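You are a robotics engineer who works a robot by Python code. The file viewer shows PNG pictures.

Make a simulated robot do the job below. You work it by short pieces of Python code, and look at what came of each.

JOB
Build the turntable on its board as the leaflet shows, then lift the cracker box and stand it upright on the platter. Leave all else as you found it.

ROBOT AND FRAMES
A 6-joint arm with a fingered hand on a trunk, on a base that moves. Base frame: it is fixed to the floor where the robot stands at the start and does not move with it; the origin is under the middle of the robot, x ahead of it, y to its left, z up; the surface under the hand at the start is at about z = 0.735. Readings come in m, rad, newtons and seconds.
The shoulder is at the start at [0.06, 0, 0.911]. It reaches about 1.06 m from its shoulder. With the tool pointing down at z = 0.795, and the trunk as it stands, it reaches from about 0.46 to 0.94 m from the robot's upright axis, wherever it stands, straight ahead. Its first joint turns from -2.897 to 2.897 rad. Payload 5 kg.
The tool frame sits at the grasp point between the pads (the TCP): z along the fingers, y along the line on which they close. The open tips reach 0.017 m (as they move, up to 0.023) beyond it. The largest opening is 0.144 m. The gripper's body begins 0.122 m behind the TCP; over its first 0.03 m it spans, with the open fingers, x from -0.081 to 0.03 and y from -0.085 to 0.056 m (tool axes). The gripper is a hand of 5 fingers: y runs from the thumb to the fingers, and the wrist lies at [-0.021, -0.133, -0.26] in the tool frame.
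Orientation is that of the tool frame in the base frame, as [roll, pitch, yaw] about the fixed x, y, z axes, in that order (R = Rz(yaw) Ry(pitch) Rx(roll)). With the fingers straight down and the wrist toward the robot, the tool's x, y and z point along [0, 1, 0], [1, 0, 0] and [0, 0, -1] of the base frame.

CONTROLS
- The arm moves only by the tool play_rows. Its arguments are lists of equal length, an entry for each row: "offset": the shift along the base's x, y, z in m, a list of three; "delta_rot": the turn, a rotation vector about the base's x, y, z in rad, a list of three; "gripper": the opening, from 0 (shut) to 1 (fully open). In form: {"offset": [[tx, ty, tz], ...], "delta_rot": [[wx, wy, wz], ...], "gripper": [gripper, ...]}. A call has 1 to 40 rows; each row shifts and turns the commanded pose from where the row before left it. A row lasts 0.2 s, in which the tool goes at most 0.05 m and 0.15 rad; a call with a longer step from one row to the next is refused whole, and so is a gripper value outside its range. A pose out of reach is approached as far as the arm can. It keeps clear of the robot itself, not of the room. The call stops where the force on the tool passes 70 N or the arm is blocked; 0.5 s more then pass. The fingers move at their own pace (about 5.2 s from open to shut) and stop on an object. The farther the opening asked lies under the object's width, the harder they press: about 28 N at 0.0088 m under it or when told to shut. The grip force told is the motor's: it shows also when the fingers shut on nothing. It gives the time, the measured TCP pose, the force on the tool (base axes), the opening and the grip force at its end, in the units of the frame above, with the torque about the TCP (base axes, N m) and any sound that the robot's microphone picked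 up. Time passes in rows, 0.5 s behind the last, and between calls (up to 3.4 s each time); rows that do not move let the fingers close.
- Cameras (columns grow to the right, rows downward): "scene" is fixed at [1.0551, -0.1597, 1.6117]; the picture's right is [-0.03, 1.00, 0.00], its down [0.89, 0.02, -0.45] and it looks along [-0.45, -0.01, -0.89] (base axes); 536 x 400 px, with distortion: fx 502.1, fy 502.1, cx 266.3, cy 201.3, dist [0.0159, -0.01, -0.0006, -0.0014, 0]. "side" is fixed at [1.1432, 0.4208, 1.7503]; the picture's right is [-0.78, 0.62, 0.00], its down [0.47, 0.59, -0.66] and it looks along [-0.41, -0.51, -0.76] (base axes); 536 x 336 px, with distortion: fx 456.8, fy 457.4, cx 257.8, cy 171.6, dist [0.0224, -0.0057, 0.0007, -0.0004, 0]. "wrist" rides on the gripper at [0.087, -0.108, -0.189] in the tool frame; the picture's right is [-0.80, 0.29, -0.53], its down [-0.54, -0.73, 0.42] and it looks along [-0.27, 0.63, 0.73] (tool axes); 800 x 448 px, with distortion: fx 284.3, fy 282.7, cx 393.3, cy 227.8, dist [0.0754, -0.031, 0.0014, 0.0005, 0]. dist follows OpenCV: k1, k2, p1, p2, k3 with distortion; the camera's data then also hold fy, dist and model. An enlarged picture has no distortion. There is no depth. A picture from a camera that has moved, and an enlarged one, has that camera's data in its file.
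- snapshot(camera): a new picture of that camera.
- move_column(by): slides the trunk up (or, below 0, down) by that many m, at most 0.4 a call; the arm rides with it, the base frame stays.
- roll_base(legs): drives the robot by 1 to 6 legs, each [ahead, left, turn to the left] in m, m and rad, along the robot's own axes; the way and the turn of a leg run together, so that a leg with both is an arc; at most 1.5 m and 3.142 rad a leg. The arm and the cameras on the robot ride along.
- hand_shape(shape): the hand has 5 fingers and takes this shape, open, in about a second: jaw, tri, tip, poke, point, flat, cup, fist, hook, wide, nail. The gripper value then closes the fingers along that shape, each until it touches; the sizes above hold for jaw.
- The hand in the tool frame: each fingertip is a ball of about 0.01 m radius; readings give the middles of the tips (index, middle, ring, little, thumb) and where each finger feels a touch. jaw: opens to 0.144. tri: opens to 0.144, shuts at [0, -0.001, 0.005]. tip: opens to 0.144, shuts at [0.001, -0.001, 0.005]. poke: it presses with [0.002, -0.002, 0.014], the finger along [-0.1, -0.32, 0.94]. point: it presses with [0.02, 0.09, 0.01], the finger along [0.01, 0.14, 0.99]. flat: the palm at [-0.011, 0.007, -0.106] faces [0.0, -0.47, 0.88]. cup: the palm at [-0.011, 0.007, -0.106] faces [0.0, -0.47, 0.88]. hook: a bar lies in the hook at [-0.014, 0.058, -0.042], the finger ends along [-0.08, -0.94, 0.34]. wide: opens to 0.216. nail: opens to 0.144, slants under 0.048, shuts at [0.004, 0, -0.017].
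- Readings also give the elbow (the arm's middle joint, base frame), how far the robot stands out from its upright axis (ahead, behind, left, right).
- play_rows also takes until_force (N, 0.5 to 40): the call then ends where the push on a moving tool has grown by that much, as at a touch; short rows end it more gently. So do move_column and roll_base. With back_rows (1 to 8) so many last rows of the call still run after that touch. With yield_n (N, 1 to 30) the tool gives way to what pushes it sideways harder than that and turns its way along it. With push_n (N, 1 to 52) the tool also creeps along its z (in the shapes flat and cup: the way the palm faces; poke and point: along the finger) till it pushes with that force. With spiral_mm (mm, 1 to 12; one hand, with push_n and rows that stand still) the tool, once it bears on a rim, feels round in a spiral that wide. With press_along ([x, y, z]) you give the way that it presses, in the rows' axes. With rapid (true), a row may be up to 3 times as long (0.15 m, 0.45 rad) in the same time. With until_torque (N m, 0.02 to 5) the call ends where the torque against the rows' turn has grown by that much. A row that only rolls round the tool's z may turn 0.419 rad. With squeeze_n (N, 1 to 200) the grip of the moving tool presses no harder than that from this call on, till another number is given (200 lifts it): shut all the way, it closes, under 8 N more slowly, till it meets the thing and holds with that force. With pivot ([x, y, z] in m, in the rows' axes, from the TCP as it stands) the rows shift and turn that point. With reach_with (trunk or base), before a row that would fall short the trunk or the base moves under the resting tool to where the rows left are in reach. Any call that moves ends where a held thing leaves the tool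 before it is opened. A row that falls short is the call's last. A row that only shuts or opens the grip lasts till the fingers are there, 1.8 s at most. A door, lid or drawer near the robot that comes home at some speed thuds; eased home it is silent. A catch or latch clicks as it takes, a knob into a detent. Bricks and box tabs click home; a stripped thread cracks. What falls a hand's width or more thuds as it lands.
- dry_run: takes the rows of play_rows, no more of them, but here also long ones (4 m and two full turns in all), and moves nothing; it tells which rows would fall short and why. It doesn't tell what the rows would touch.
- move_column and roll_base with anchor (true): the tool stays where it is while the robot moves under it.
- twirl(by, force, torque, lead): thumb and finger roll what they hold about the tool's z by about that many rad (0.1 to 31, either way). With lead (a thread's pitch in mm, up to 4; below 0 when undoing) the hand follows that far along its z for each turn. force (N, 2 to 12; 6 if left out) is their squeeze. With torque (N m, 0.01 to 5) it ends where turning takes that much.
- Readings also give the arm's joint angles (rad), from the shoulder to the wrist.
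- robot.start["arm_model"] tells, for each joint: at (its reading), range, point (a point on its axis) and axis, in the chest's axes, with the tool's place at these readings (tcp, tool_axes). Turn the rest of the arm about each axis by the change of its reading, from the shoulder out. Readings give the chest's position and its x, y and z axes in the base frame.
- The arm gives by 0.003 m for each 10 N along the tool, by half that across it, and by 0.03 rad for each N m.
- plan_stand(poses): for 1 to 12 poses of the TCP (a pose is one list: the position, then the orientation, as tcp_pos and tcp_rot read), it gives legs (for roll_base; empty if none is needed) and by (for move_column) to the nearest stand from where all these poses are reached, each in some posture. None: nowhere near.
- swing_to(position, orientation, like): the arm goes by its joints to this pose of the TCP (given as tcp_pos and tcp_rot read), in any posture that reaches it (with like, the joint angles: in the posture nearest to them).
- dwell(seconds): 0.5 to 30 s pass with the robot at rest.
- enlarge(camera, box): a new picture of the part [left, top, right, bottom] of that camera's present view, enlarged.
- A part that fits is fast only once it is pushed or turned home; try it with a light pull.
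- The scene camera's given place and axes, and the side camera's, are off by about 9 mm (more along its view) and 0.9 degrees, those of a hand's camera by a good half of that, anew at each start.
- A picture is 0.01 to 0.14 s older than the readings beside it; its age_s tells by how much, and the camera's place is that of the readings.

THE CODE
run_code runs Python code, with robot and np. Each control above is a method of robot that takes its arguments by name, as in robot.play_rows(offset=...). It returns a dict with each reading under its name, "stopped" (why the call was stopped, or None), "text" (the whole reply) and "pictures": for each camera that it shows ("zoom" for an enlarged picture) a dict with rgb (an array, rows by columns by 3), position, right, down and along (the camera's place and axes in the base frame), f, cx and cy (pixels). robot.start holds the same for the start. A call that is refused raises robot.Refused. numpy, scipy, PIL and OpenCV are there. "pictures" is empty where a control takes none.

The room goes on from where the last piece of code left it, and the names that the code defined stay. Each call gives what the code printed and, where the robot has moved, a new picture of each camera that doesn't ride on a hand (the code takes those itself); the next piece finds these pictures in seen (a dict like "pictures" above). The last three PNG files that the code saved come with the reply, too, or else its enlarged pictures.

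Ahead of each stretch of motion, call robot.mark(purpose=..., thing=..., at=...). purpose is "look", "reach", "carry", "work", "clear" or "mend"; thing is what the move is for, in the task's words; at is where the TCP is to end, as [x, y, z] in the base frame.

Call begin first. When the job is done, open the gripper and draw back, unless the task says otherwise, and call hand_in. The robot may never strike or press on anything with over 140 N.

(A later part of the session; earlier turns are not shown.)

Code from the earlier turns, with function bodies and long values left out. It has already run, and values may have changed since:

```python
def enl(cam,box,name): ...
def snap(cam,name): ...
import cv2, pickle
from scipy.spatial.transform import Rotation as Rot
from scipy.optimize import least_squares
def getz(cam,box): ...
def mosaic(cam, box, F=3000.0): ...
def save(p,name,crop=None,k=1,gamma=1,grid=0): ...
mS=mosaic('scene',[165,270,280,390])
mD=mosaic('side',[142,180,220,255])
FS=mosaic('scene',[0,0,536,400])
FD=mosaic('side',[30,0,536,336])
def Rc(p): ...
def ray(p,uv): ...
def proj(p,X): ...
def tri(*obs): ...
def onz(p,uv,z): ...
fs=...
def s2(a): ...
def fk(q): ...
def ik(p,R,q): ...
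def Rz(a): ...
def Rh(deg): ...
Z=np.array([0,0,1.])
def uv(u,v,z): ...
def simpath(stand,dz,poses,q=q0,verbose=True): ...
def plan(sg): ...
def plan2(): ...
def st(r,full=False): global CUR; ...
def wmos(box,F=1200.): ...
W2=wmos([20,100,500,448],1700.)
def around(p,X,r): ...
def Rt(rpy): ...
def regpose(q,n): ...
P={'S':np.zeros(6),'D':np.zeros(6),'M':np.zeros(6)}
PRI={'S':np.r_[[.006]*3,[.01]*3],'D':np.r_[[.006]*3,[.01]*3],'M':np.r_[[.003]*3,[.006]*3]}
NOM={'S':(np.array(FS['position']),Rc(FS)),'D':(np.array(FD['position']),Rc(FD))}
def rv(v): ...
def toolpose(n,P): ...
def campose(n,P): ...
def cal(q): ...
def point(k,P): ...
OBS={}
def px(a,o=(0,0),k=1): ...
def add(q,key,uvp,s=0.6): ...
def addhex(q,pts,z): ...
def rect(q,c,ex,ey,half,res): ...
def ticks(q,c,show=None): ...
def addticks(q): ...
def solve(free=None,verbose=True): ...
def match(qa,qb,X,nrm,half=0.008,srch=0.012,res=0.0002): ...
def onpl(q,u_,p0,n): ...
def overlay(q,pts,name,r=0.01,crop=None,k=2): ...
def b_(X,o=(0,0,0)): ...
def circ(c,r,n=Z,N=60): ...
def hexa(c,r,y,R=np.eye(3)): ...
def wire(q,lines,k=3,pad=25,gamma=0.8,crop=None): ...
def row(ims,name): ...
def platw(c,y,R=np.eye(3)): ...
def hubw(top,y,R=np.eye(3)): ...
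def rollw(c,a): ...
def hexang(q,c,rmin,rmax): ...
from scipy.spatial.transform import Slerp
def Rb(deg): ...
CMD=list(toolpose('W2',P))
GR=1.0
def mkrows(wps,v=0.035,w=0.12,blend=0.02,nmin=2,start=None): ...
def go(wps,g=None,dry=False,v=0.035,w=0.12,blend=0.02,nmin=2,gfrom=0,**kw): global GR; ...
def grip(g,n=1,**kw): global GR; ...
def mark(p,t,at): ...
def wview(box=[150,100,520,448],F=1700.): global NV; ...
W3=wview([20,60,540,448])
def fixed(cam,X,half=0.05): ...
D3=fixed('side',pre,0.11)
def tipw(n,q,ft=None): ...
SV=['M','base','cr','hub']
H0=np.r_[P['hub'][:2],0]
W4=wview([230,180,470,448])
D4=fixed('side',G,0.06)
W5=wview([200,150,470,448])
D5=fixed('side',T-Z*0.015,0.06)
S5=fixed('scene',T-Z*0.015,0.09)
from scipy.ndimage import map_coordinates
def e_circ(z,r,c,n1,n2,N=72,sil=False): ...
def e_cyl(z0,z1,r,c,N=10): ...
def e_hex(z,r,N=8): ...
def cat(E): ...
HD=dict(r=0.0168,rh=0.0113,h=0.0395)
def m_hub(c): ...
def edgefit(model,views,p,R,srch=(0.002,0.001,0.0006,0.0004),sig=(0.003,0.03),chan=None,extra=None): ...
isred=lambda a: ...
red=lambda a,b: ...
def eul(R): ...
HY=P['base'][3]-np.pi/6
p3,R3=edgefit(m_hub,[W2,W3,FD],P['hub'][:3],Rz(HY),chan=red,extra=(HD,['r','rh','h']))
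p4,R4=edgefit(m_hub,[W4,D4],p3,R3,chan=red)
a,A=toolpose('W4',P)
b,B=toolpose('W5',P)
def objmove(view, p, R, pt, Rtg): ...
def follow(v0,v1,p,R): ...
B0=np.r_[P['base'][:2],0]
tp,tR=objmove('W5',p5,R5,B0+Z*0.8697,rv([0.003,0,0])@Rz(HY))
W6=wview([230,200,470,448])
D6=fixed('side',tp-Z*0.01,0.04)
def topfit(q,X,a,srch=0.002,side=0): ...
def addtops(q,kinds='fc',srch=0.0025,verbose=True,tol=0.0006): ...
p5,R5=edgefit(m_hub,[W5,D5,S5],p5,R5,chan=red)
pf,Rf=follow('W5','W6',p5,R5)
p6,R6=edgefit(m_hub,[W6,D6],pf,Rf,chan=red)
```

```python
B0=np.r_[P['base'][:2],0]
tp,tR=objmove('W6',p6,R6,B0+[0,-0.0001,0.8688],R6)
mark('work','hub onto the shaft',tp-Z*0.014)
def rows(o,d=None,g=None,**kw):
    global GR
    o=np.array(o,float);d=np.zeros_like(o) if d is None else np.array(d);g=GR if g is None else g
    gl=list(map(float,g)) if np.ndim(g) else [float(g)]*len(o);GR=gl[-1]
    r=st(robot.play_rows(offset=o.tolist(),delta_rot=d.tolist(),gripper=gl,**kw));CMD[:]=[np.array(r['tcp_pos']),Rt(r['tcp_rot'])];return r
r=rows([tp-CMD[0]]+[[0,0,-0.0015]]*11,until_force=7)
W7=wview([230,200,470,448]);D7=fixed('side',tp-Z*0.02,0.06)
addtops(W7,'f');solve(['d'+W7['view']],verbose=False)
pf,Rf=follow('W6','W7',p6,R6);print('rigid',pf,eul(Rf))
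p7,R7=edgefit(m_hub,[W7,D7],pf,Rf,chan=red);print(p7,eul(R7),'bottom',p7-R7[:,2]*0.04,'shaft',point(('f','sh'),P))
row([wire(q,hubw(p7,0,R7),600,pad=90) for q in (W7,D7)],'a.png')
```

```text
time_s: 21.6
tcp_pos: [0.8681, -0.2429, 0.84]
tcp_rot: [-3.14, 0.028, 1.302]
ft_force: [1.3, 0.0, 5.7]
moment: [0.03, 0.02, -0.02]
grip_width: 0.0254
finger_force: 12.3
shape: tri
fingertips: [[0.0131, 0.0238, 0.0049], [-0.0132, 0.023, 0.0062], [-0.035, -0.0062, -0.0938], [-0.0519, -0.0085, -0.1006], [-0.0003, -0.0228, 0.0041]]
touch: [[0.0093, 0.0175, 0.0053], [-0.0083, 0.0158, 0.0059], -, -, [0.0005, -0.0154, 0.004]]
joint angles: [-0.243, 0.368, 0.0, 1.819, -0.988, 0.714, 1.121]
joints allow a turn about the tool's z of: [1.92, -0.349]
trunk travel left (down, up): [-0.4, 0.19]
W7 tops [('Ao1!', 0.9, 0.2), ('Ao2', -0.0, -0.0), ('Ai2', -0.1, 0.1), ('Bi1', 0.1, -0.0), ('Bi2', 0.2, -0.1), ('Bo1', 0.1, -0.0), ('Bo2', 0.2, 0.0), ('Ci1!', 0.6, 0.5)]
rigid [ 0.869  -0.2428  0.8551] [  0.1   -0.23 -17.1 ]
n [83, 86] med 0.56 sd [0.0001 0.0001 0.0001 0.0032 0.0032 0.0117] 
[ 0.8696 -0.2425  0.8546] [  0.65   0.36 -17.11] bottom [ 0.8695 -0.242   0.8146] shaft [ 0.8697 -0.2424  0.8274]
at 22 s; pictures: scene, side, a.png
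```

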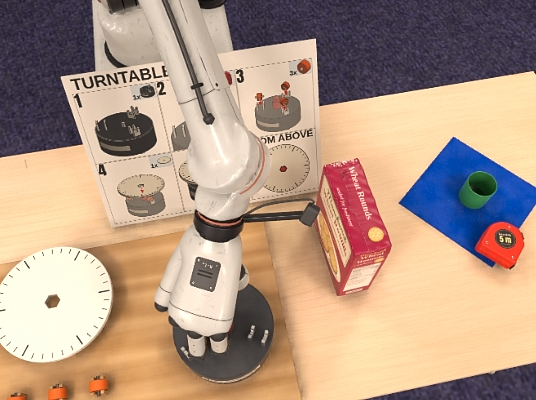

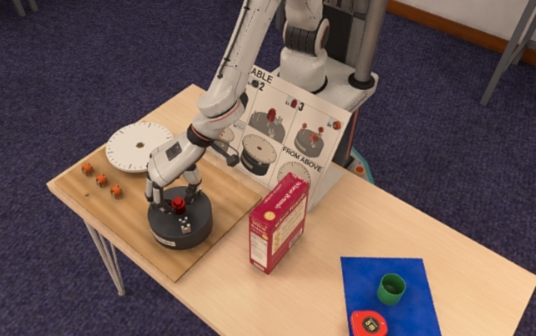

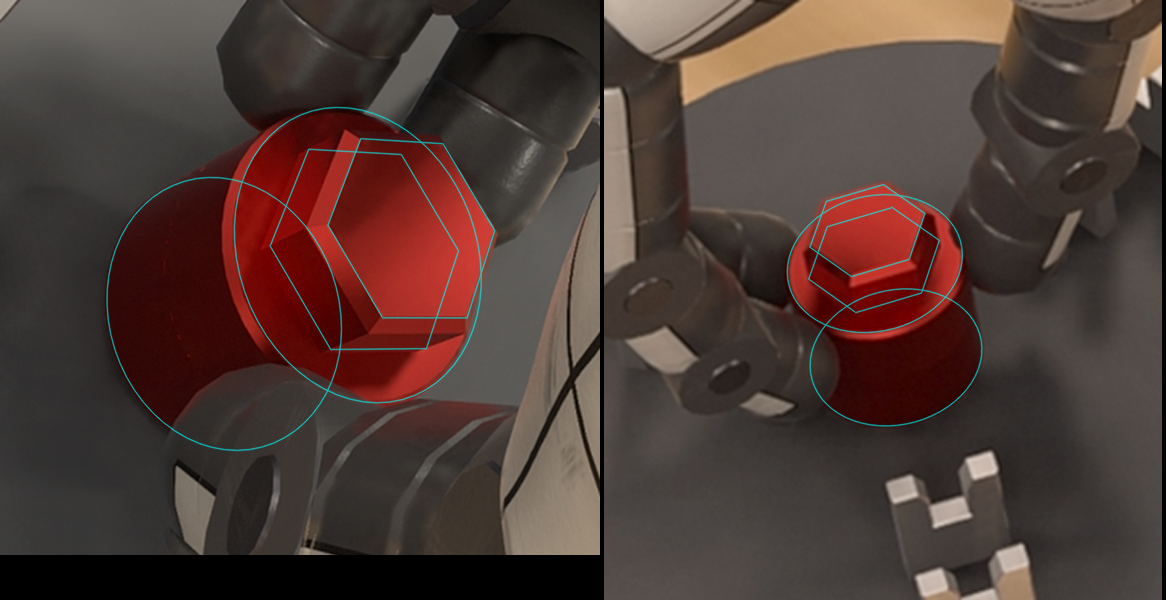

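```python
p,R=toolpose('W3',P);cD3,cW3=cal(D3),cal(W3)
for n,a,b in [('iPIP',(180,495),(1058,378)),('iDIP',(285,588),(990,463)),('tIP',(705,387),(944,753))]:
    X,e=tri((cD3,px(a,k=2)),(cW3,px(b,k=0.45)));print(n,R.T@(X-p),e)
TH=P['base'][3];U=Rz(TH)[:,0];V=Rz(TH)[:,1]
RC=[P['cr'][:3]+V*P['cr'][4]*i-Z*0.007 for i in (1,0,-1)]
FA={'A':np.pi,'B':np.pi/3,'C':-np.pi/3}
def forkc(k): return P['base'][:3]+Rz(P['base'][3]+FA[k])[:,0]*P['fork'][0]-Z*0.007
qn=np.array(CUR['joint angles']);ST=[0.2082,-0.4615,0.2104]
def tl(R,deg): return R@rv([np.radians(deg),0,0])
for t in (0,-10):
    print('tilt',t,tl(Rb(-90),t)[:,1])
    simpath(ST,0.08,[('up',CMD[0]+Z*0.06,CMD[1]),('r3',RC[2]+Z*.005,tl(Rb(-90),t)),('A',forkc('A')+Z*.05,tl(Rb(-90),t)),('r2',RC[1]+Z*.005,tl(Rb(-90),t)),('B',forkc('B')+Z*.05,tl(Rb(-30),t)),('r1',RC[0]+Z*.005,tl(Rb(-90),t)),('r1u',RC[0]+Z*.12,tl(Rb(-90),t)),('Cu',forkc('C')+Z*.05,tl(Rb(30),t)),('C',forkc('C')+Z*.005,tl(Rb(30),t)),('r1u',RC[0]+Z*.12,tl(Rb(-90),t)),('C2',forkc('C')+Z*.04,tl(Rb(-150),t))],qn)
```

```text
iPIP [ 0.0283  0.0497 -0.0527] 0.0001990191251810462
iDIP [ 0.0251  0.0407 -0.0167] 0.00030700640251396305
tIP [ 0.0135 -0.0462 -0.0275] 9.109707760583894e-05
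tilt 0 [ 0.2167 -0.9762  0.    ]
up       q=[-0.24  0.3   1.76 -0.9   0.83  0.94] err=0.0000 sv=0.079/0.089 leaf=0.218 dq=0.01
r3       q=[ 0.2   0.86  1.21 -1.09  1.24  1.39] err=0.0000 sv=0.083/0.083 leaf=0.137 dq=0.08
A        q=[-0.36  0.49  1.52 -1.13  1.7   1.59] err=0.0000 sv=0.086/0.099 leaf=0.145 dq=0.06
r2       q=[ 0.11  0.83  1.27 -1.1   1.29  1.46] err=0.0000 sv=0.086/0.086 leaf=0.141 dq=0.04
B        q=[-0.32  0.43  1.62 -0.94  0.88  1.04] err=0.0000 sv=0.089/0.091 leaf=0.150 dq=0.06
r1       q=[ 0.01  0.81  1.29 -1.1   1.35  1.52] err=0.0000 sv=0.087/0.087 leaf=0.143 dq=0.06
r1u      q=[ 0.01  0.69  1.2  -1.13  1.56  1.3 ] err=0.0000 sv=0.081/0.081 leaf=0.145 dq=0.02
Cu       q=[ 0.11  0.42  1.63  0.44  0.75 -1.27] err=0.0000 sv=0.060/0.084 leaf=0.177 dq=0.33
C        q=[ 0.11  0.48  1.67  0.55  0.67 -1.34] err=0.0000 sv=0.075/0.075 leaf=0.203 dq=0.01
r1u      q=[ 0.01  0.69  1.2  -1.13  1.56  1.3 ] err=0.0000 sv=0.050/0.081 leaf=0.166 dq=0.37
C2       q=[-0.59  2.06  0.03 -2.34  2.36 -3.  ] err=0.6105 sv=0.008/0.019 leaf=0.067 dq=4.07
tilt -10 [ 0.2134 -0.9614  0.1736]
up       q=[-0.24  0.3   1.76 -0.9   0.83  0.94] err=0.0000 sv=0.079/0.089 leaf=0.218 dq=0.01
r3       q=[ 0.14  0.87  1.26 -1.31  1.3   1.55] err=0.0000 sv=0.086/0.086 leaf=0.132 dq=0.08
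A        q=[-0.43  0.57  1.48 -1.32  1.85  1.61] err=0.0000 sv=0.089/0.096 leaf=0.140 dq=0.05
r2       q=[ 0.04  0.85  1.29 -1.31  1.37  1.6 ] err=0.0000 sv=0.088/0.088 leaf=0.135 dq=0.04
B        q=[-0.38  0.39  1.75 -1.27  0.83  1.4 ] err=0.0000 sv=0.084/0.084 leaf=0.144 dq=0.07
r1       q=[-0.06  0.85  1.29 -1.31  1.45  1.62] err=0.0000 sv=0.087/0.088 leaf=0.135 dq=0.06
r1u      q=[-0.06  0.72  1.23 -1.33  1.62  1.4 ] err=0.0000 sv=0.084/0.084 leaf=0.137 dq=0.02
Cu       q=[ 0.16  0.37  1.78  0.89  0.65 -1.66] err=0.0000 sv=0.020/0.069 leaf=0.176 dq=0.90
C        q=[ 0.16  0.43  1.81  1.04  0.61 -1.81] err=0.0000 sv=0.063/0.063 leaf=0.209 dq=0.01
r1u      q=[-0.06  0.72  1.23 -1.33  1.62  1.4 ] err=0.0000 sv=0.010/0.084 leaf=0.162 dq=1.45
C2       q=[-0.61  2.06  0.03 -2.34  2.32 -3.  ] err=0.8563 sv=0.012/0.019 leaf=0.025 dq=3.36
at 22 s; pictures: none, as the robot has not moved
```

```python
CMD[:]=toolpose('W7',P);up=CMD[0]+Z*0.055
mark('clear','hub',up)
rows([[0,0,0],[0,0,0.005],[0,0,0.012],[0,0,0.018],[0,0,0.014],[0,0,0.006]],g=0.25)
RR=Rb(-90);G=RC[0]+Z*0.0045
mark('reach','first roller',G)
st(robot.hand_shape(shape='tip'));CMD[:]=[np.array(CUR['tcp_pos']),Rt(CUR['tcp_rot'])]
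go([(G+Z*0.115,Rb(-85)),(G+Z*0.035,RR)],g=0.25,v=0.025,w=0.1,blend=0.04)
W8=wview([150,200,470,448]);S8=fixed('scene',G+Z*0.01,0.06);D8=fixed('side',G+Z*0.01,0.06)
Sh=fixed('scene',B0+Z*0.84,0.085);Dh=fixed('side',B0+Z*0.84,0.085)
save(W8,'a.png',k=0.5);row([S8['rgb'],D8['rgb'],Sh['rgb'],Dh['rgb']],'b.png')
```

```text
time_s: 24.9
tcp_pos: [0.8674, -0.2411, 0.8917]
tcp_rot: [-3.139, 0.031, 1.303]
ft_force: [0.6, -0.1, 0.7]
moment: [-0.02, -0.01, -0.01]
grip_width: 0.0358
finger_force: 0.0
shape: tri
fingertips: [[0.0126, 0.0282, 0.005], [-0.0129, 0.0274, 0.0063], [-0.0343, -0.0106, -0.0786], [-0.0508, -0.012, -0.0884], [0.0006, -0.0289, 0.0037]]
joint angles: [-0.244, 0.3, 0.0, 1.775, -0.915, 0.812, 0.967]
joints allow a turn about the tool's z of: [1.745, -0.349]
trunk travel left (down, up): [-0.4, 0.19]
time_s: 25.8
tcp_pos: [0.8674, -0.2412, 0.8912]
tcp_rot: [-3.139, 0.031, 1.301]
ft_force: [0.1, 0.1, -0.6]
moment: [-0.02, 0.0, 0.02]
grip_width: 0.1361
finger_force: 0.1
shape: tip
fingertips: [[0.001, 0.0784, 0.0054], [-0.0125, -0.0056, -0.0618], [-0.0343, -0.0106, -0.0786], [-0.0508, -0.012, -0.0884], [0.0003, -0.0812, 0.0029]]
joint angles: [-0.244, 0.3, 0.0, 1.775, -0.915, 0.812, 0.967]
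trunk travel left (down, up): [-0.4, 0.19]
time_s: 29.6
tcp_pos: [0.9615, -0.4445, 0.8058]
tcp_rot: [3.141, -0.002, 0.215]
ft_force: [-0.5, -1.1, 0.2]
moment: [-0.01, 0.0, 0.03]
grip_width: 0.0364
finger_force: 0.0
shape: tip
fingertips: [[0.0002, 0.0283, 0.0057], [-0.012, -0.0048, -0.0675], [-0.0343, -0.0106, -0.0786], [-0.0508, -0.0116, -0.0884], [-0.0002, -0.0294, 0.0039]]
joint angles: [0.01, 0.761, 0.0, 1.285, -1.107, 1.403, 1.463]
joints allow a turn about the tool's z of: [0.698, -1.047]
trunk travel left (down, up): [-0.4, 0.19]
rows 17 cmd [ 0.9602 -0.4423  0.8061] err [ 0.0013 -0.0022 -0.0003] [-0.0001 -0.0021 -0.0034]
at 30 s; pictures: scene, side, a.png, b.png
```

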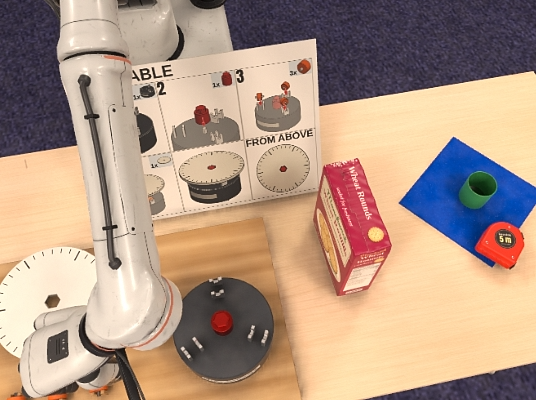

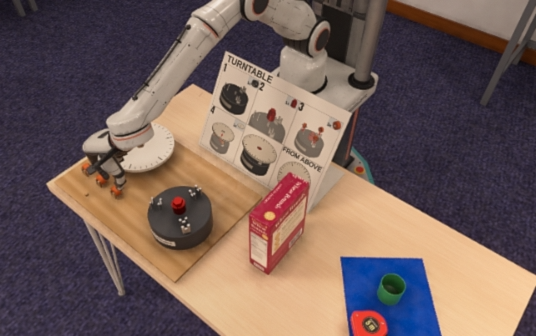

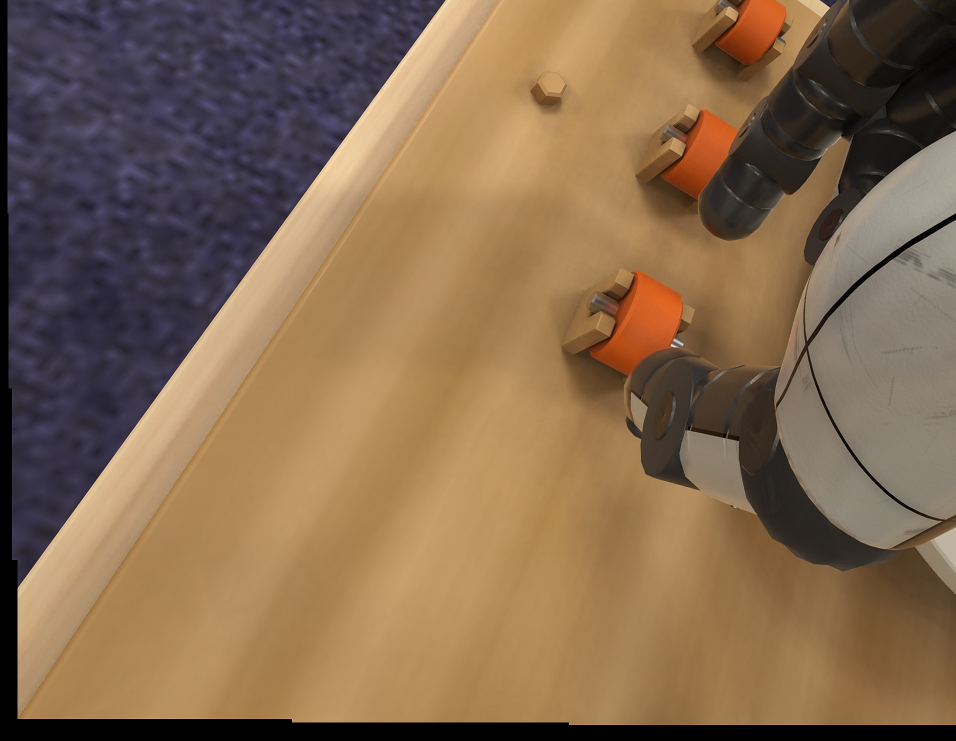

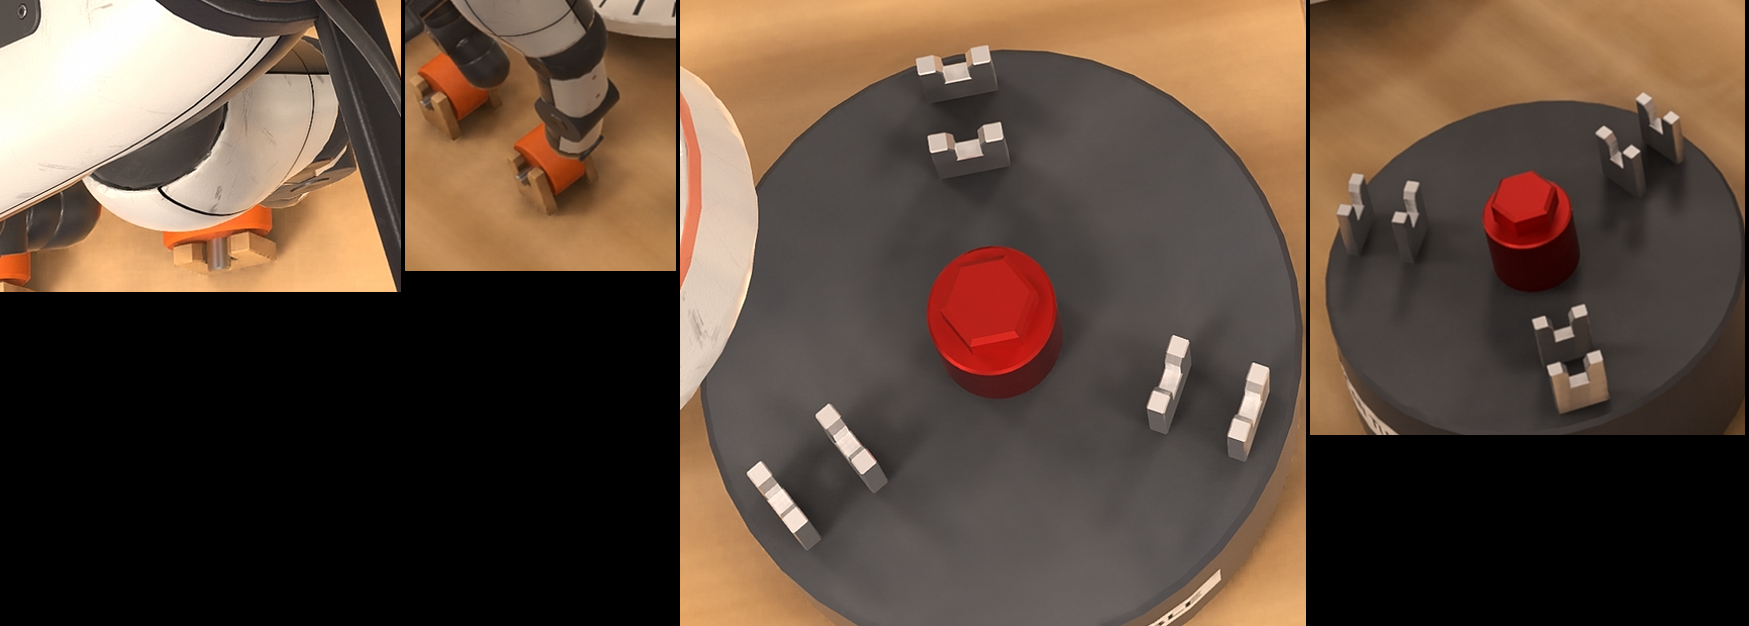

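```python
def addtops(q,kinds='fc',srch=0.0025,verbose=True,tol=0.0005,force=False):
    c=[]
    if 'f' in kinds: c+=[(('f',k),P['base'][3]+{'A':0,'B':np.pi/3,'C':-np.pi/3}[k[0]]) for k in fs if k!='sh']
    if 'c' in kinds: c+=[(('c',i,k),P['cr'][3]) for i in(1,2,3) for k in('n+','n-','f+','f-')]
    o=[(k,)+topfit(q,point(k,P),a,srch) for k,a in c];o=[x for x in o if x[2]>0.035]
    if not o: print('no tops');return
    D=np.array([x[3] for x in o]);cnt=(np.linalg.norm(D[:,None]-D[None],axis=2)<tol).sum(1);ok=np.linalg.norm(D-D[cnt.argmax()],axis=1)<tol
    ok=np.linalg.norm(D-np.median(D[ok],0),axis=1)<tol
    if verbose: print(q['view'],'tops',[(''.join(map(str,x[0][1:]))+('' if g else '!'),*(x[3][:2]*1000).round(1).tolist()) for x,g in zip(o,ok)])
    if ok.sum()<2: return
    for x,g in zip(o,ok):
        if g and (force or q['view'] not in NOM): add(q,x[0],x[1],0.7)
for q in (mS,mD): addtops(q,'f',0.001)
for q in (Sh,Dh,W2): addtops(q,'f',0.001,force=True,tol=0.0004)
OBS.pop(('W4',('c',3,'n+')),None)
addtops(W8,'c',0.003);solve(verbose=SV+['dW8'])
RD_=dict(r=0.014,w=0.008,ra=0.003,la=0.016)
def m_roll(c):
    r,w,ra,la=RD_['r'],RD_['w'],RD_['ra'],RD_['la'];E=[e_cyl(-w+.002,w-.002,r,c)]
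    for s in(-1,1):
        E+=[e_circ(s*(w-.001),r,c,(1,0),(.7,.7*s),sil=True),e_circ(s*w,r-.001,c,(.7,.7*s),(0,s),sil=c[2]*s<w)]
    return cat(E)
def m_rollax(c):
    ra,la,w=RD_['ra'],RD_['la'],RD_['w'];E=[m_roll(c)]
    for s in(-1,1):
        if c[2]*s>-0.15*np.linalg.norm(c): E+=[e_cyl(s*(w+.002),s*(la-.001),ra,c,6),e_circ(s*la,ra-.0002,c,(1,0),(0,s),N=24,sil=True)]
    return cat(E)
isor=lambda a:(a[:,0]>1.85*a[:,1])&(a[:,1]>1.5*a[:,2])&(a[:,0]>45)&(a[:,0]<6*a[:,1])
orange=lambda a,b:isor(a)|isor(b)
def Rax(a): return np.array([Rz(a)[:,1],Z,Rz(a)[:,0]]).T
def axang(R): a=R[:,2];return np.degrees([np.arctan2(a[1],a[0])-TH,np.arcsin(a[2])]).round(2)
TH=P['base'][3];U=Rz(TH)[:,0];V=Rz(TH)[:,1];RC=[P['cr'][:3]+V*P['cr'][4]*i-Z*0.007 for i in (1,0,-1)]
RP=[]
for i in range(3):
    p,R=edgefit(m_roll,[W2,W3,W8,FD,FS] if i<2 else [W2,W8,FD],RC[i],Rax(TH),srch=(0.001,0.0006,0.0004),chan=orange,extra=(RD_,['r','w']) if i==0 else None);print(b_(p,RC[i]),axang(R));RP.append((p,R))
ph,Rhub=edgefit(m_hub,[Sh,Dh],p7,R7,chan=red);print('hub',ph,eul(Rhub))
def rollw(c,a): return [circ(c+a*s*(RD_['w']-.001),RD_['r'],a) for s in(-1,1)]+[circ(c+a*s*RD_['la'],0.003,a) for s in(-1,1)]
row([wire(q,rollw(RP[0][0],RP[0][1][:,2])+tipw('W8',q),600) for q in (W8,D8)],'a.png')
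print(toolpose('W8',P)[0],RP[0][0])
```

```text
S tops [('Ao1!', 0.6, -0.0), ('Ao2!', 0.6, 0.1), ('Ai1!', 0.7, -0.0), ('Ai2', -0.2, -0.1), ('Bi1', -0.2, -0.3), ('Bi2', -0.1, -0.4), ('Bo1', -0.1, -0.2), ('Bo2', -0.0, -0.3), ('Ci1', 0.3, -0.5), ('Ci2!', -0.3, 0.2), ('Co1', 0.3, -0.5), ('Co2', 0.4, -0.5)]
D tops [('Ao1', 0.5, 0.0), ('Ao2', 0.4, 0.0), ('Ai1', 0.2, -0.2), ('Ai2', 0.3, 0.0), ('Bi1', 0.1, 0.3), ('Bi2', 0.2, 0.2), ('Bo1', 0.0, -0.1), ('Bo2', 0.2, -0.1), ('Ci1', -0.1, -0.1), ('Ci2', 0.1, -0.2), ('Co1', -0.1, 0.0), ('Co2', 0.0, 0.1)]
S tops [('Ao1!', 0.6, -0.0), ('Ao2!', 0.5, 0.1), ('Ai1', -0.4, -0.2), ('Ai2', -0.4, -0.1), ('Bi1', -0.1, -0.3), ('Bi2', -0.0, -0.4), ('Bo1', -0.1, -0.3), ('Bo2', -0.0, -0.4), ('Ci1!', 0.3, -0.5), ('Ci2!', -0.3, 0.2), ('Co1', -0.0, -0.2), ('Co2!', 0.4, -0.5)]
D tops [('Ao1', 0.1, -0.1), ('Ao2', 0.1, -0.0), ('Ai1', -0.1, -0.2), ('Ai2', -0.1, -0.1), ('Bi1', 0.2, 0.3), ('Bi2', 0.2, 0.1), ('Bo1', 0.1, 0.0), ('Bo2', 0.2, -0.3), ('Ci1', 0.0, -0.2), ('Ci2', 0.1, -0.1), ('Co1', -0.0, -0.1), ('Co2', -0.1, 0.2)]
W2 tops [('Ao1', 0.1, 0.0), ('Ao2', 0.0, 0.1), ('Ai1', 0.1, 0.0), ('Ai2', 0.1, 0.1), ('Bi1', 0.0, 0.2), ('Bi2', 0.1, 0.1), ('Bo1', 0.0, 0.0), ('Bo2', 0.0, 0.0), ('Ci1', 0.0, 0.0), ('Ci2', 0.1, 0.1), ('Co1', 0.2, -0.1), ('Co2', 0.1, 0.1)]
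W8 tops [('1n-!', 1.1, -0.2), ('1f+', 1.6, 0.0), ('1f-', 1.6, -0.0), ('2f+', 1.7, -0.2), ('2f-', 1.7, -0.3), ('3n+', 1.7, -0.7), ('3f+', 1.7, -0.6)]
rms {'D': 0.42, 'S': 0.58, 'W0': 0.26, 'W1': 0.11, 'W2': 0.52, 'W3': 0.15, 'W4': 0.15, 'W5': 0.55, 'W6': 0.29, 'W7': 0.4, 'W8': 0.24}
out []
M [-0.0024  0.007  -0.002  -0.0009  0.0061  0.0008] +- [0.0005 0.0005 0.0006 0.0013 0.0012 0.0014]
base [ 0.8701 -0.2428  0.8398  0.2194] +- [0.0005 0.0004 0.0006 0.0014]
cr [ 0.975  -0.506   0.7735  0.22    0.0649] +- [0.0004 0.0004 0.0006 0.0014 0.0001]
hub [ 1.0284 -0.494   0.7887 -0.2961] +- [0.0005 0.0005 0.0006 0.0112]
dW8 [-0.0008 -0.     -0.0003  0.0009  0.0003  0.    ] +- [0.0004 0.0004 0.0004 0.0014 0.0015 0.001 ]
n [114, 86, 90, 106, 106] med 0.25 sd [0.     0.     0.0001 0.0293 0.0072 0.0018 0.     0.    ] {'r': np.float64(0.013950991033636303), 'w': np.float64(0.008031846960817357), 'ra': 0.003, 'la': 0.016}
[ 0.     -0.0004 -0.001 ] [ 0.06 -0.03]
n [108, 84, 70, 105, 91] med 0.26 sd [0.     0.     0.0001 0.0294 0.0073 0.0028] 
[ 0.     -0.0004 -0.001 ] [-0.15 -0.19]
n [102, 78, 103] med 0.25 sd [0.0001 0.0001 0.0001 0.0293 0.0082 0.0048] 
[ 0.0001 -0.0004 -0.001 ] [-0.03  0.13]
n [119, 119] med 0.27 sd [0.0001 0.0001 0.0002 0.0029 0.0025 0.0159] 
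hub [ 0.8699 -0.243   0.8548] [  0.22  -0.18 -17.53]
[ 0.9605 -0.4447  0.8066] [ 0.961  -0.4431  0.7655]
at 30 s; pictures: a.png
```

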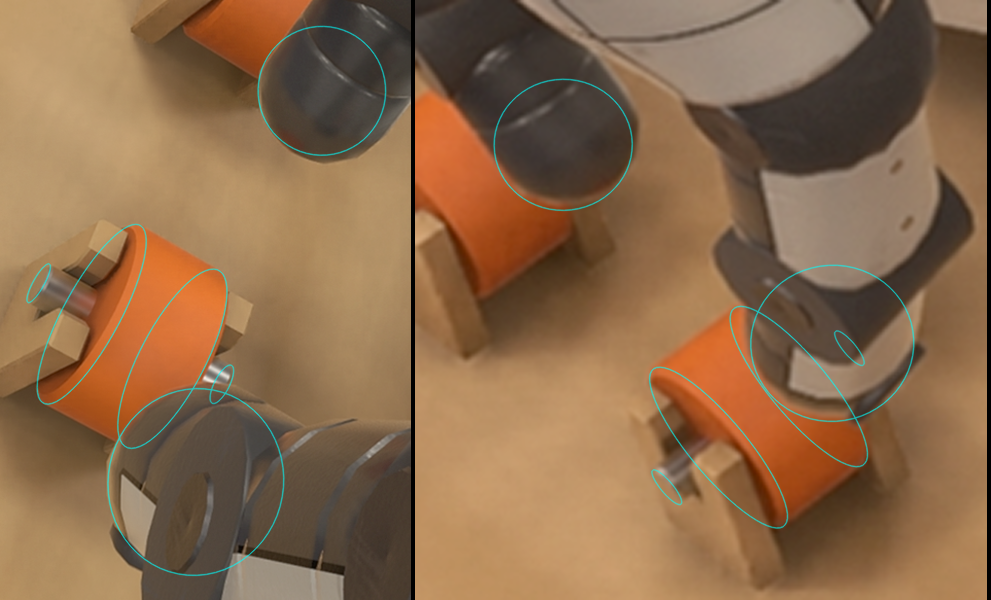

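```python
RR=Rb(-90);CMD[:]=toolpose('W8',P);G=RP[0][0]+Z*0.0045
go([(G,RR)],v=0.014)
r=grip(0,n=2,squeeze_n=8)
def look(X,kinds,box=[200,190,470,448],half=0.04,srch=0.003):
    q=wview(box);s=fixed('scene',X,half);d=fixed('side',X,half)
    addtops(q,kinds,srch,verbose=False,tol=0.0007);solve(['d'+q['view']],verbose=False)
    for k in [k for k in OBS if k[0]==q['view']]: OBS.pop(k)
    addtops(q,kinds,0.0007,tol=0.0004);solve(['d'+q['view']],verbose=False);print('tool',toolpose(q['view'],P)[0],P['d'+q['view']])
    return q,s,d
V9=look(G,'c')
pr,Rr=edgefit(m_roll,V9,*RP[0],chan=orange);print(b_(pr,RP[0][0]),axang(Rr))
row([wire(q,rollw(pr,Rr[:,2]),520,pad=60) for q in V9],'a.png')
```

```text
time_s: 31.2
tcp_pos: [0.9603, -0.4433, 0.7685]
tcp_rot: [3.14, -0.001, 0.223]
ft_force: [-0.2, -0.7, -0.7]
moment: [0.0, -0.01, 0.0]
grip_width: 0.0364
finger_force: 0.1
shape: tip
fingertips: [[0.0002, 0.0283, 0.0057], [-0.012, -0.0048, -0.0675], [-0.0343, -0.0106, -0.0786], [-0.0508, -0.0116, -0.0884], [-0.0002, -0.0294, 0.0039]]
joint angles: [0.009, 0.808, 0.0, 1.3, -1.103, 1.34, 1.524]
joints allow a turn about the tool's z of: [0.698, -1.047]
trunk travel left (down, up): [-0.4, 0.19]
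rows 6 cmd [ 0.961  -0.4431  0.77  ] err [-0.0007 -0.0002 -0.0015] [-0.0013 -0.0013  0.0036]
time_s: 32.9
tcp_pos: [0.9602, -0.443, 0.7687]
tcp_rot: [3.14, -0.003, 0.223]
ft_force: [0.3, 0.7, 0.3]
mean force: [0.04, -0.19, 0.22]
moment: [0.01, -0.03, -0.02]
grip_width: 0.0247
finger_force: 8.4
shape: tip
fingertips: [[0.0003, 0.0199, 0.0064], [-0.0117, -0.0053, -0.0784], [-0.0347, -0.0086, -0.0893], [-0.0518, -0.0084, -0.0971], [0.0, -0.0243, 0.0045]]
touch: [[0.0013, 0.0133, 0.0061], -, -, -, [0.0, -0.0146, 0.004]]
joint angles: [0.009, 0.806, 0.0, 1.3, -1.103, 1.34, 1.524]
joints allow a turn about the tool's z of: [0.698, -1.047]
trunk travel left (down, up): [-0.4, 0.19]
W9 tops [('1n-', -0.1, -0.1), ('1f+', 0.0, -0.1), ('1f-', 0.0, -0.0), ('2f+', -0.0, 0.0), ('2f-', 0.0, 0.0), ('3n+', 0.0, 0.0)]
tool [ 0.9609 -0.4435  0.7705] [-0.0004 -0.0005  0.0007 -0.0007 -0.0003 -0.0007]
n [79, 15, 67] med 0.25 sd [0.0001 0.0001 0.0002 0.0296 0.0078 0.0033] 
[0.0001 0.0009 0.0005] [0.21 0.31]
at 33 s; pictures: scene, side, a.png
```

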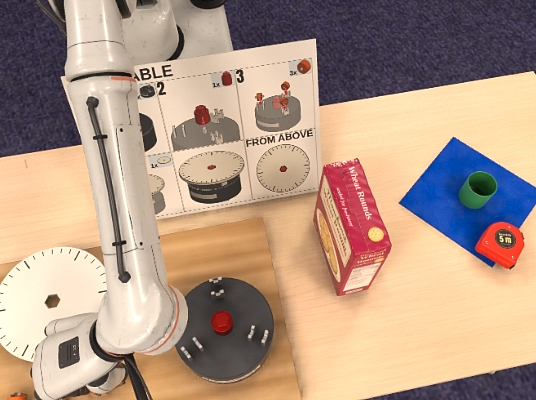

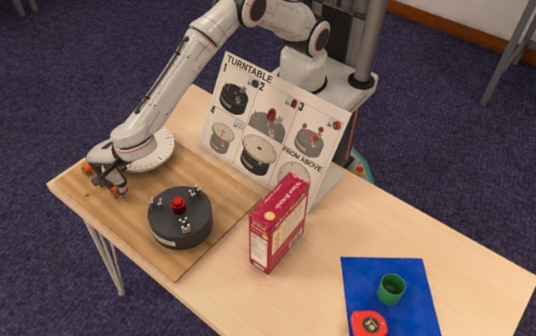

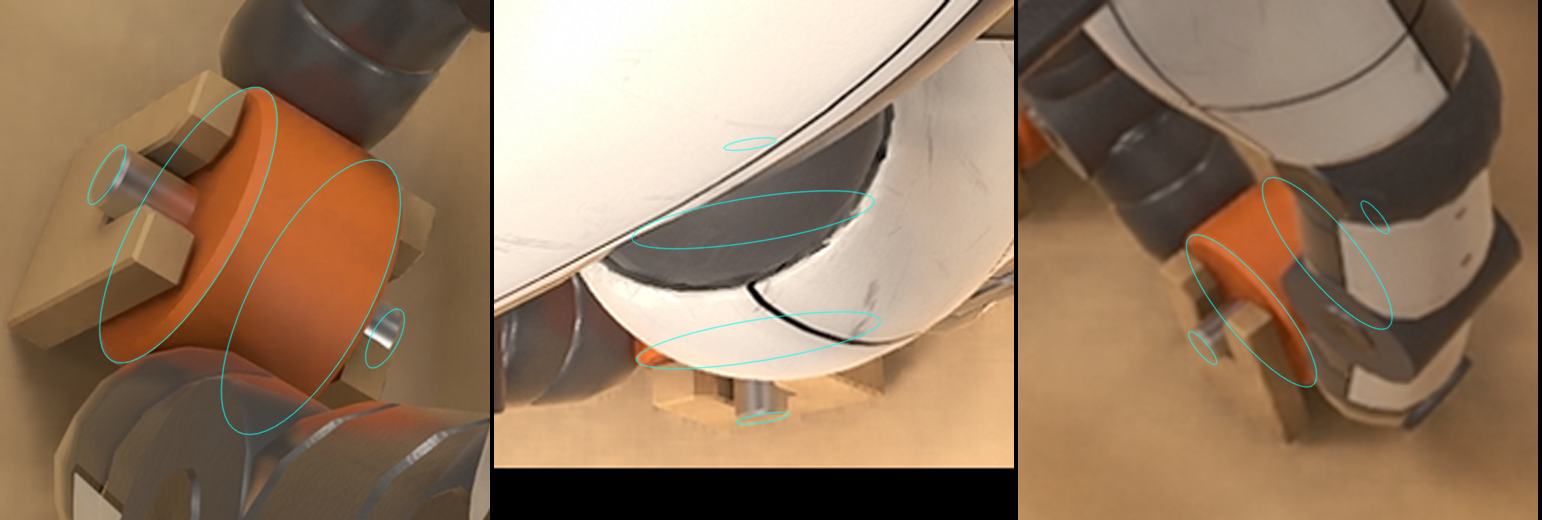

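```python
def forkc(k): return P['base'][:3]+Rz(P['base'][3]+FA[k])[:,0]*P['fork'][0]-Z*0.008
def carry_roller(Vg,pr,Rr,k,hd,name):
    a,A=toolpose(Vg[0]['view'],P);D=Rb(hd)@A.T
    tp,tR=objmove(Vg[0]['view'],pr,Rr,forkc(k)+Z*0.028,D@Rr)
    mark('carry',name,tp-Z*0.028)
    mid=Slerp([0,1],Rot.from_matrix([A,tR]))(0.12).as_matrix()
    wp=[(a+Z*0.06,A),(a*[1,1,0]+Z*0.895,mid),(tp*[1,1,0]+Z*0.905,tR),(tp,tR)]
    o,d=mkrows(wp,0.028,0.11,0.03);t=robot.dry_run(offset=o.tolist(),delta_rot=d.tolist(),gripper=[0]*len(o))['text']
    assert t.startswith('every row'),t
    go(wp,v=0.028,w=0.11,blend=0.03)
    Vn=look(tp-Z*0.01,'f',box=[170,150,470,448],srch=0.004)
    return (Vn,)+fitroll(Vg,Vn,pr,Rr,k)
def fitroll(V0,V1,pr,Rr,k):
    pf,Rf=follow(V0[0]['view'],V1[0]['view'],pr,Rr);F=Rz(P['base'][3]+FA[k]).T
    p,R=edgefit(m_roll,V1,pf,Rf,chan=orange)
    print('rigid',(F@(pf-forkc(k))).round(4),axang(Rf),'fit (axial,tang,z)',(F@(p-forkc(k))).round(4),axang(R))
    row([wire(q,rollw(p,R[:,2])+forkw(k),520,pad=30) for q in V1],'a.png');return p,R
def forkw(k):
    F=Rz(P['base'][3]+FA[k]);s=np.array([[-1,-1,0],[1,-1,0],[1,1,0],[-1,1,0],[-1,-1,0]])*[.0021,.00245,0]
    return [point(('f',k+a+b),P)+s@F.T for a in'io' for b in'12']
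V10,pr,Rr=carry_roller(V9,pr,Rr,'A',-90,'first roller')
```

```text
time_s: 36.9
tcp_pos: [0.8107, -0.2558, 0.8626]
tcp_rot: [-3.141, 0.001, 0.221]
ft_force: [-0.5, 0.6, -0.6]
moment: [0.01, 0.03, 0.02]
grip_width: 0.0245
finger_force: 8.2
shape: tip
fingertips: [[0.0003, 0.0199, 0.0064], [-0.0121, -0.0027, -0.0841], [-0.0357, -0.0069, -0.0918], [-0.0518, -0.0079, -0.1001], [-0.0007, -0.0231, 0.0045]]
touch: [[0.0012, 0.0128, 0.0059], -, -, -, [0.0007, -0.015, 0.0038]]
joint angles: [-0.363, 0.504, 0.0, 1.552, -1.107, 1.649, 1.635]
joints allow a turn about the tool's z of: [2.269, -1.396]
trunk travel left (down, up): [-0.4, 0.19]
rows 18 cmd [ 0.8116 -0.2571  0.8642] err [-0.0009  0.0013 -0.0016] [0.0004 0.0011 0.0016]
W10 tops [('Ai1', 0.0, 0.0), ('Ai2!', 0.7, 0.2), ('Bi1', -0.0, -0.0), ('Bi2', -0.0, -0.0), ('Bo1', 0.0, 0.0), ('Bo2', 0.0, 0.0), ('Ci1', 0.0, 0.0), ('Ci2', 0.0, 0.0), ('Co1', 0.0, 0.0), ('Co2', 0.0, 0.1)]
tool [ 0.8105 -0.2561  0.8642] [-0.0005  0.0001  0.0004 -0.0007 -0.0006 -0.0013]
n [107, 118, 107] med 0.25 sd [0.     0.0001 0.0001 0.0295 0.0069 0.0022] 
rigid [ 0.0009 -0.0013  0.028 ] [0.06 0.13] fit (axial,tang,z) [ 0.001  -0.0012  0.0279] [ 0.09 -0.22]
at 37 s; pictures: scene, side, a.png
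```

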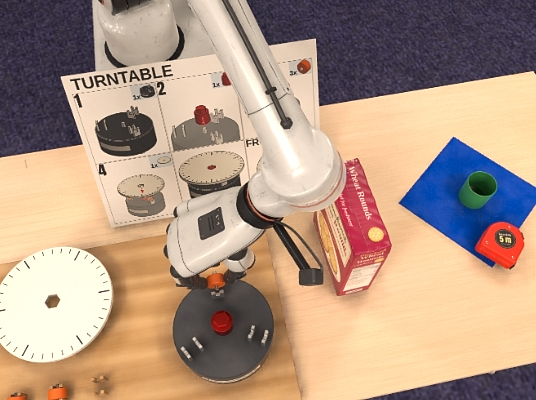

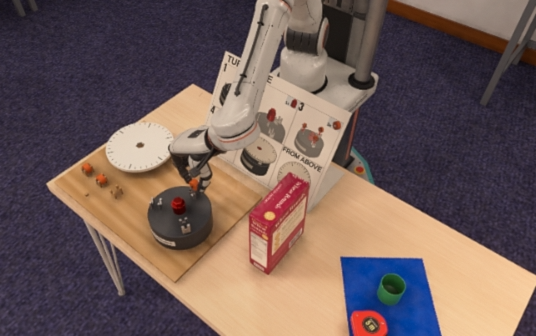

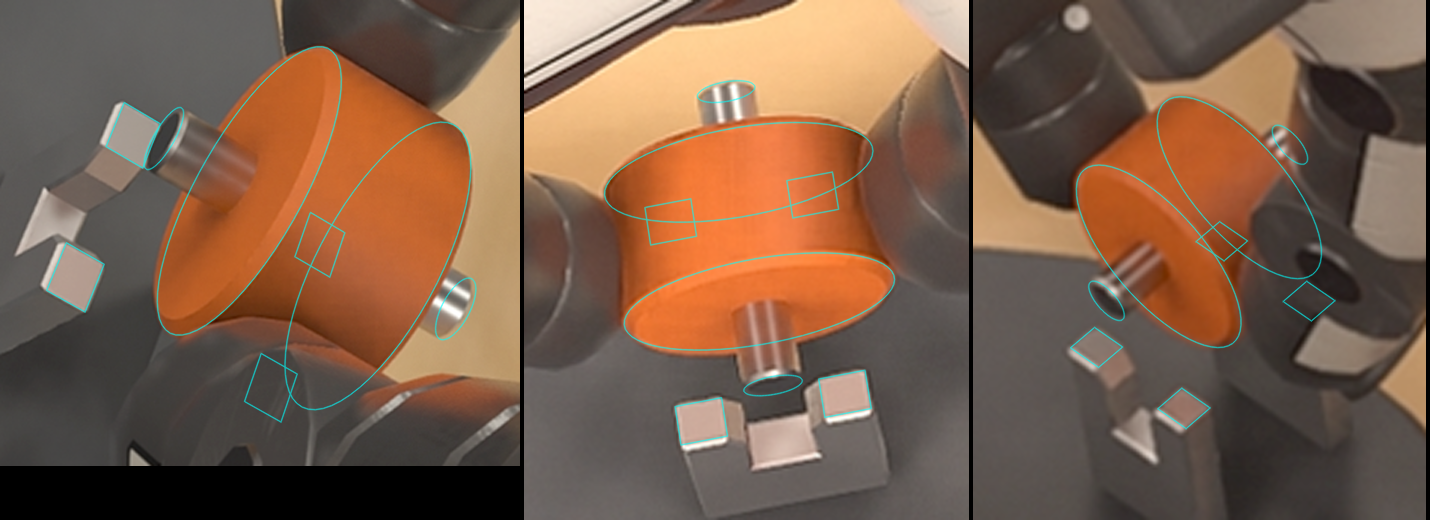

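```python
def seat_roller(Vh,pr,Rr,k,name):
    a=Rr[:,2];t=Rz(P['base'][3]+FA[k])[:,0];t=t*np.sign(t@a);w_=np.cross(a,t)
    if np.linalg.norm(w_)<0.008: w_=w_*0
    tp,tR=objmove(Vh[0]['view'],pr,Rr,forkc(k)+Z*0.025,rv(w_)@Rr)
    mark('work',name,tp-Z*0.025)
    o=[tp-CMD[0],[0,0,-.002],[0,0,-.003]]+[[0,0,-.004]]*3+[[0,0,-.003]]*2+[[0,0,-.0015],[0,0,-.001]]
    rows(o,d=[w_]+[[0,0,0]]*(len(o)-1),until_force=4)
    Vn=look(tp-Z*0.03,'f',box=[170,150,470,448])
    return (Vn,)+fitroll(Vh,Vn,pr,Rr,k)
V11,pr,Rr=seat_roller(V10,pr,Rr,'A','first roller into its fork')
```

```text
time_s: 38.5
tcp_pos: [0.813, -0.2569, 0.8552]
tcp_rot: [-3.138, 0.002, 0.222]
ft_force: [0.8, -0.3, -0.8]
moment: [0.0, 0.0, -0.02]
grip_width: 0.0244
finger_force: 7.9
shape: tip
fingertips: [[0.0003, 0.0199, 0.0064], [-0.0121, -0.0027, -0.0841], [-0.0357, -0.0069, -0.0918], [-0.0518, -0.0079, -0.1001], [-0.0007, -0.0231, 0.0045]]
touch: [[-0.0004, 0.0125, 0.0059], -, -, -, [0.0001, -0.0153, 0.004]]
joint angles: [-0.358, 0.517, 0.0, 1.555, -1.1, 1.628, 1.651]
joints allow a turn about the tool's z of: [2.269, -1.396]
trunk travel left (down, up): [-0.4, 0.19]
stopped in row 5: the force on the tool changed by as much as was asked; the commanded pose now lies on the row's line, as far along as the tool got
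W11 tops [('Ai1!', 0.7, 0.1), ('Ai2!', 0.6, 0.1), ('Bi1', -0.1, -0.0), ('Bi2', -0.0, -0.0), ('Bo1', 0.0, 0.0), ('Bo2', 0.0, 0.0), ('Ci1', 0.0, 0.0), ('Ci2', 0.0, 0.0), ('Co1', 0.0, 0.0), ('Co2', 0.0, 0.1)]
tool [ 0.8128 -0.2575  0.8557] [-0.0002 -0.0009  0.0003 -0.0008 -0.0006 -0.002 ]
n [107, 117, 106] med 0.25 sd [0.     0.0001 0.0001 0.0297 0.0071 0.0022] 
rigid [-0.0009  0.0007  0.0193] [ 0.13 -0.25] fit (axial,tang,z) [-0.0009  0.0006  0.0194] [ 0.37 -0.78]
at 38 s; pictures: scene, side, a.png
```

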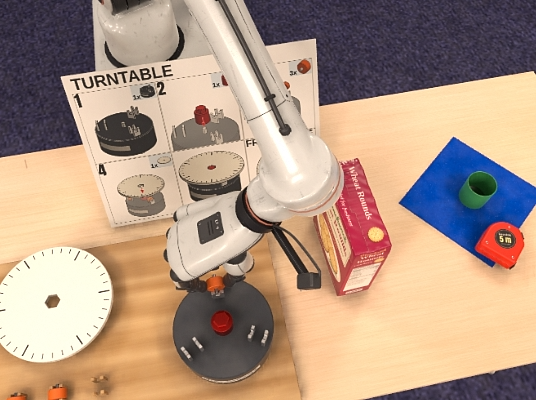

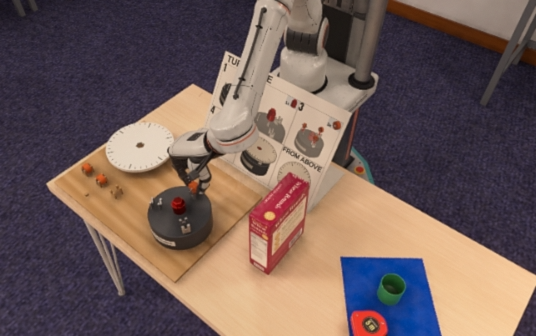

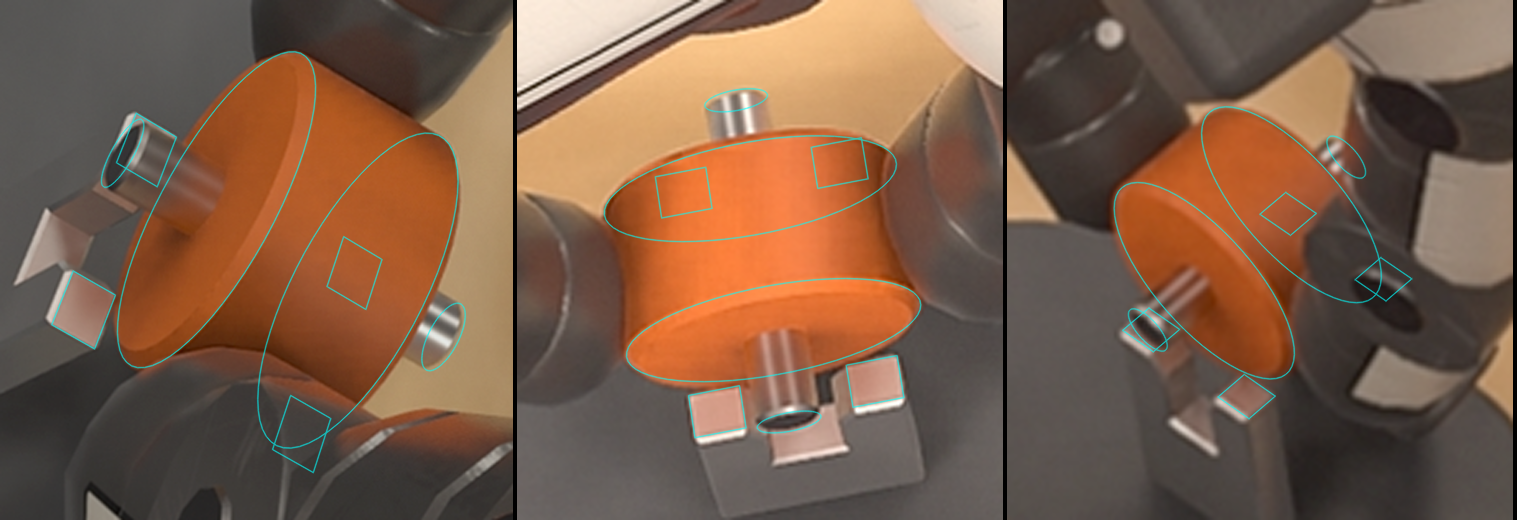

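```python
F=Rz(P['base'][3]+FA['A'])
o=[F@[0.0007,-0.0004,0],[0,0,-.001],[0,0,-.0015],[0,0,-.002]]+[[0,0,-.003]]*4+[[0,0,-.002],[0,0,-.0015]]
rows(o,until_force=6)
V12=look(forkc('A'),'f',box=[170,150,470,448]);pr,Rr=fitroll(V11,V12,pr,Rr,'A')
```

```text
time_s: 40.6
tcp_pos: [0.8118, -0.2563, 0.8362]
tcp_rot: [-3.138, 0.002, 0.22]
ft_force: [-0.9, -0.1, 2.3]
moment: [0.04, 0.01, -0.01]
grip_width: 0.0244
finger_force: 8.2
shape: tip
fingertips: [[0.0012, 0.0202, 0.006], [-0.0121, -0.0027, -0.0841], [-0.0357, -0.0069, -0.0918], [-0.0518, -0.0079, -0.1001], [-0.0007, -0.0243, 0.004]]
touch: [[0.001, 0.0124, 0.0052], -, -, -, [0.0015, -0.0148, 0.0041]]
joint angles: [-0.358, 0.539, 0.0, 1.573, -1.089, 1.587, 1.691]
joints allow a turn about the tool's z of: [2.094, -1.396]
trunk travel left (down, up): [-0.4, 0.19]
W12 tops [('Ao1', -0.0, -0.0), ('Ai1!', 0.7, 0.2), ('Ai2', 0.0, 0.0), ('Bi1', -0.0, -0.0), ('Bi2', -0.0, -0.0), ('Bo1', 0.0, 0.0), ('Bo2', 0.0, 0.0), ('Ci1', 0.0, 0.0), ('Ci2', 0.0, 0.0), ('Co1', 0.0, 0.1), ('Co2', 0.0, 0.1)]
tool [ 0.8123 -0.2575  0.8362] [ 0.0002 -0.0004  0.0002 -0.0012 -0.0013 -0.0011]
n [78, 103, 64] med 0.28 sd [0.0001 0.0001 0.0001 0.0298 0.008  0.0031] 
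rigid [-0.0004  0.0006 -0.0002] [ 0.33 -0.74] fit (axial,tang,z) [-0.0004  0.0005 -0.0002] [-0.   -0.13]
at 41 s; pictures: scene, side, a.png
```

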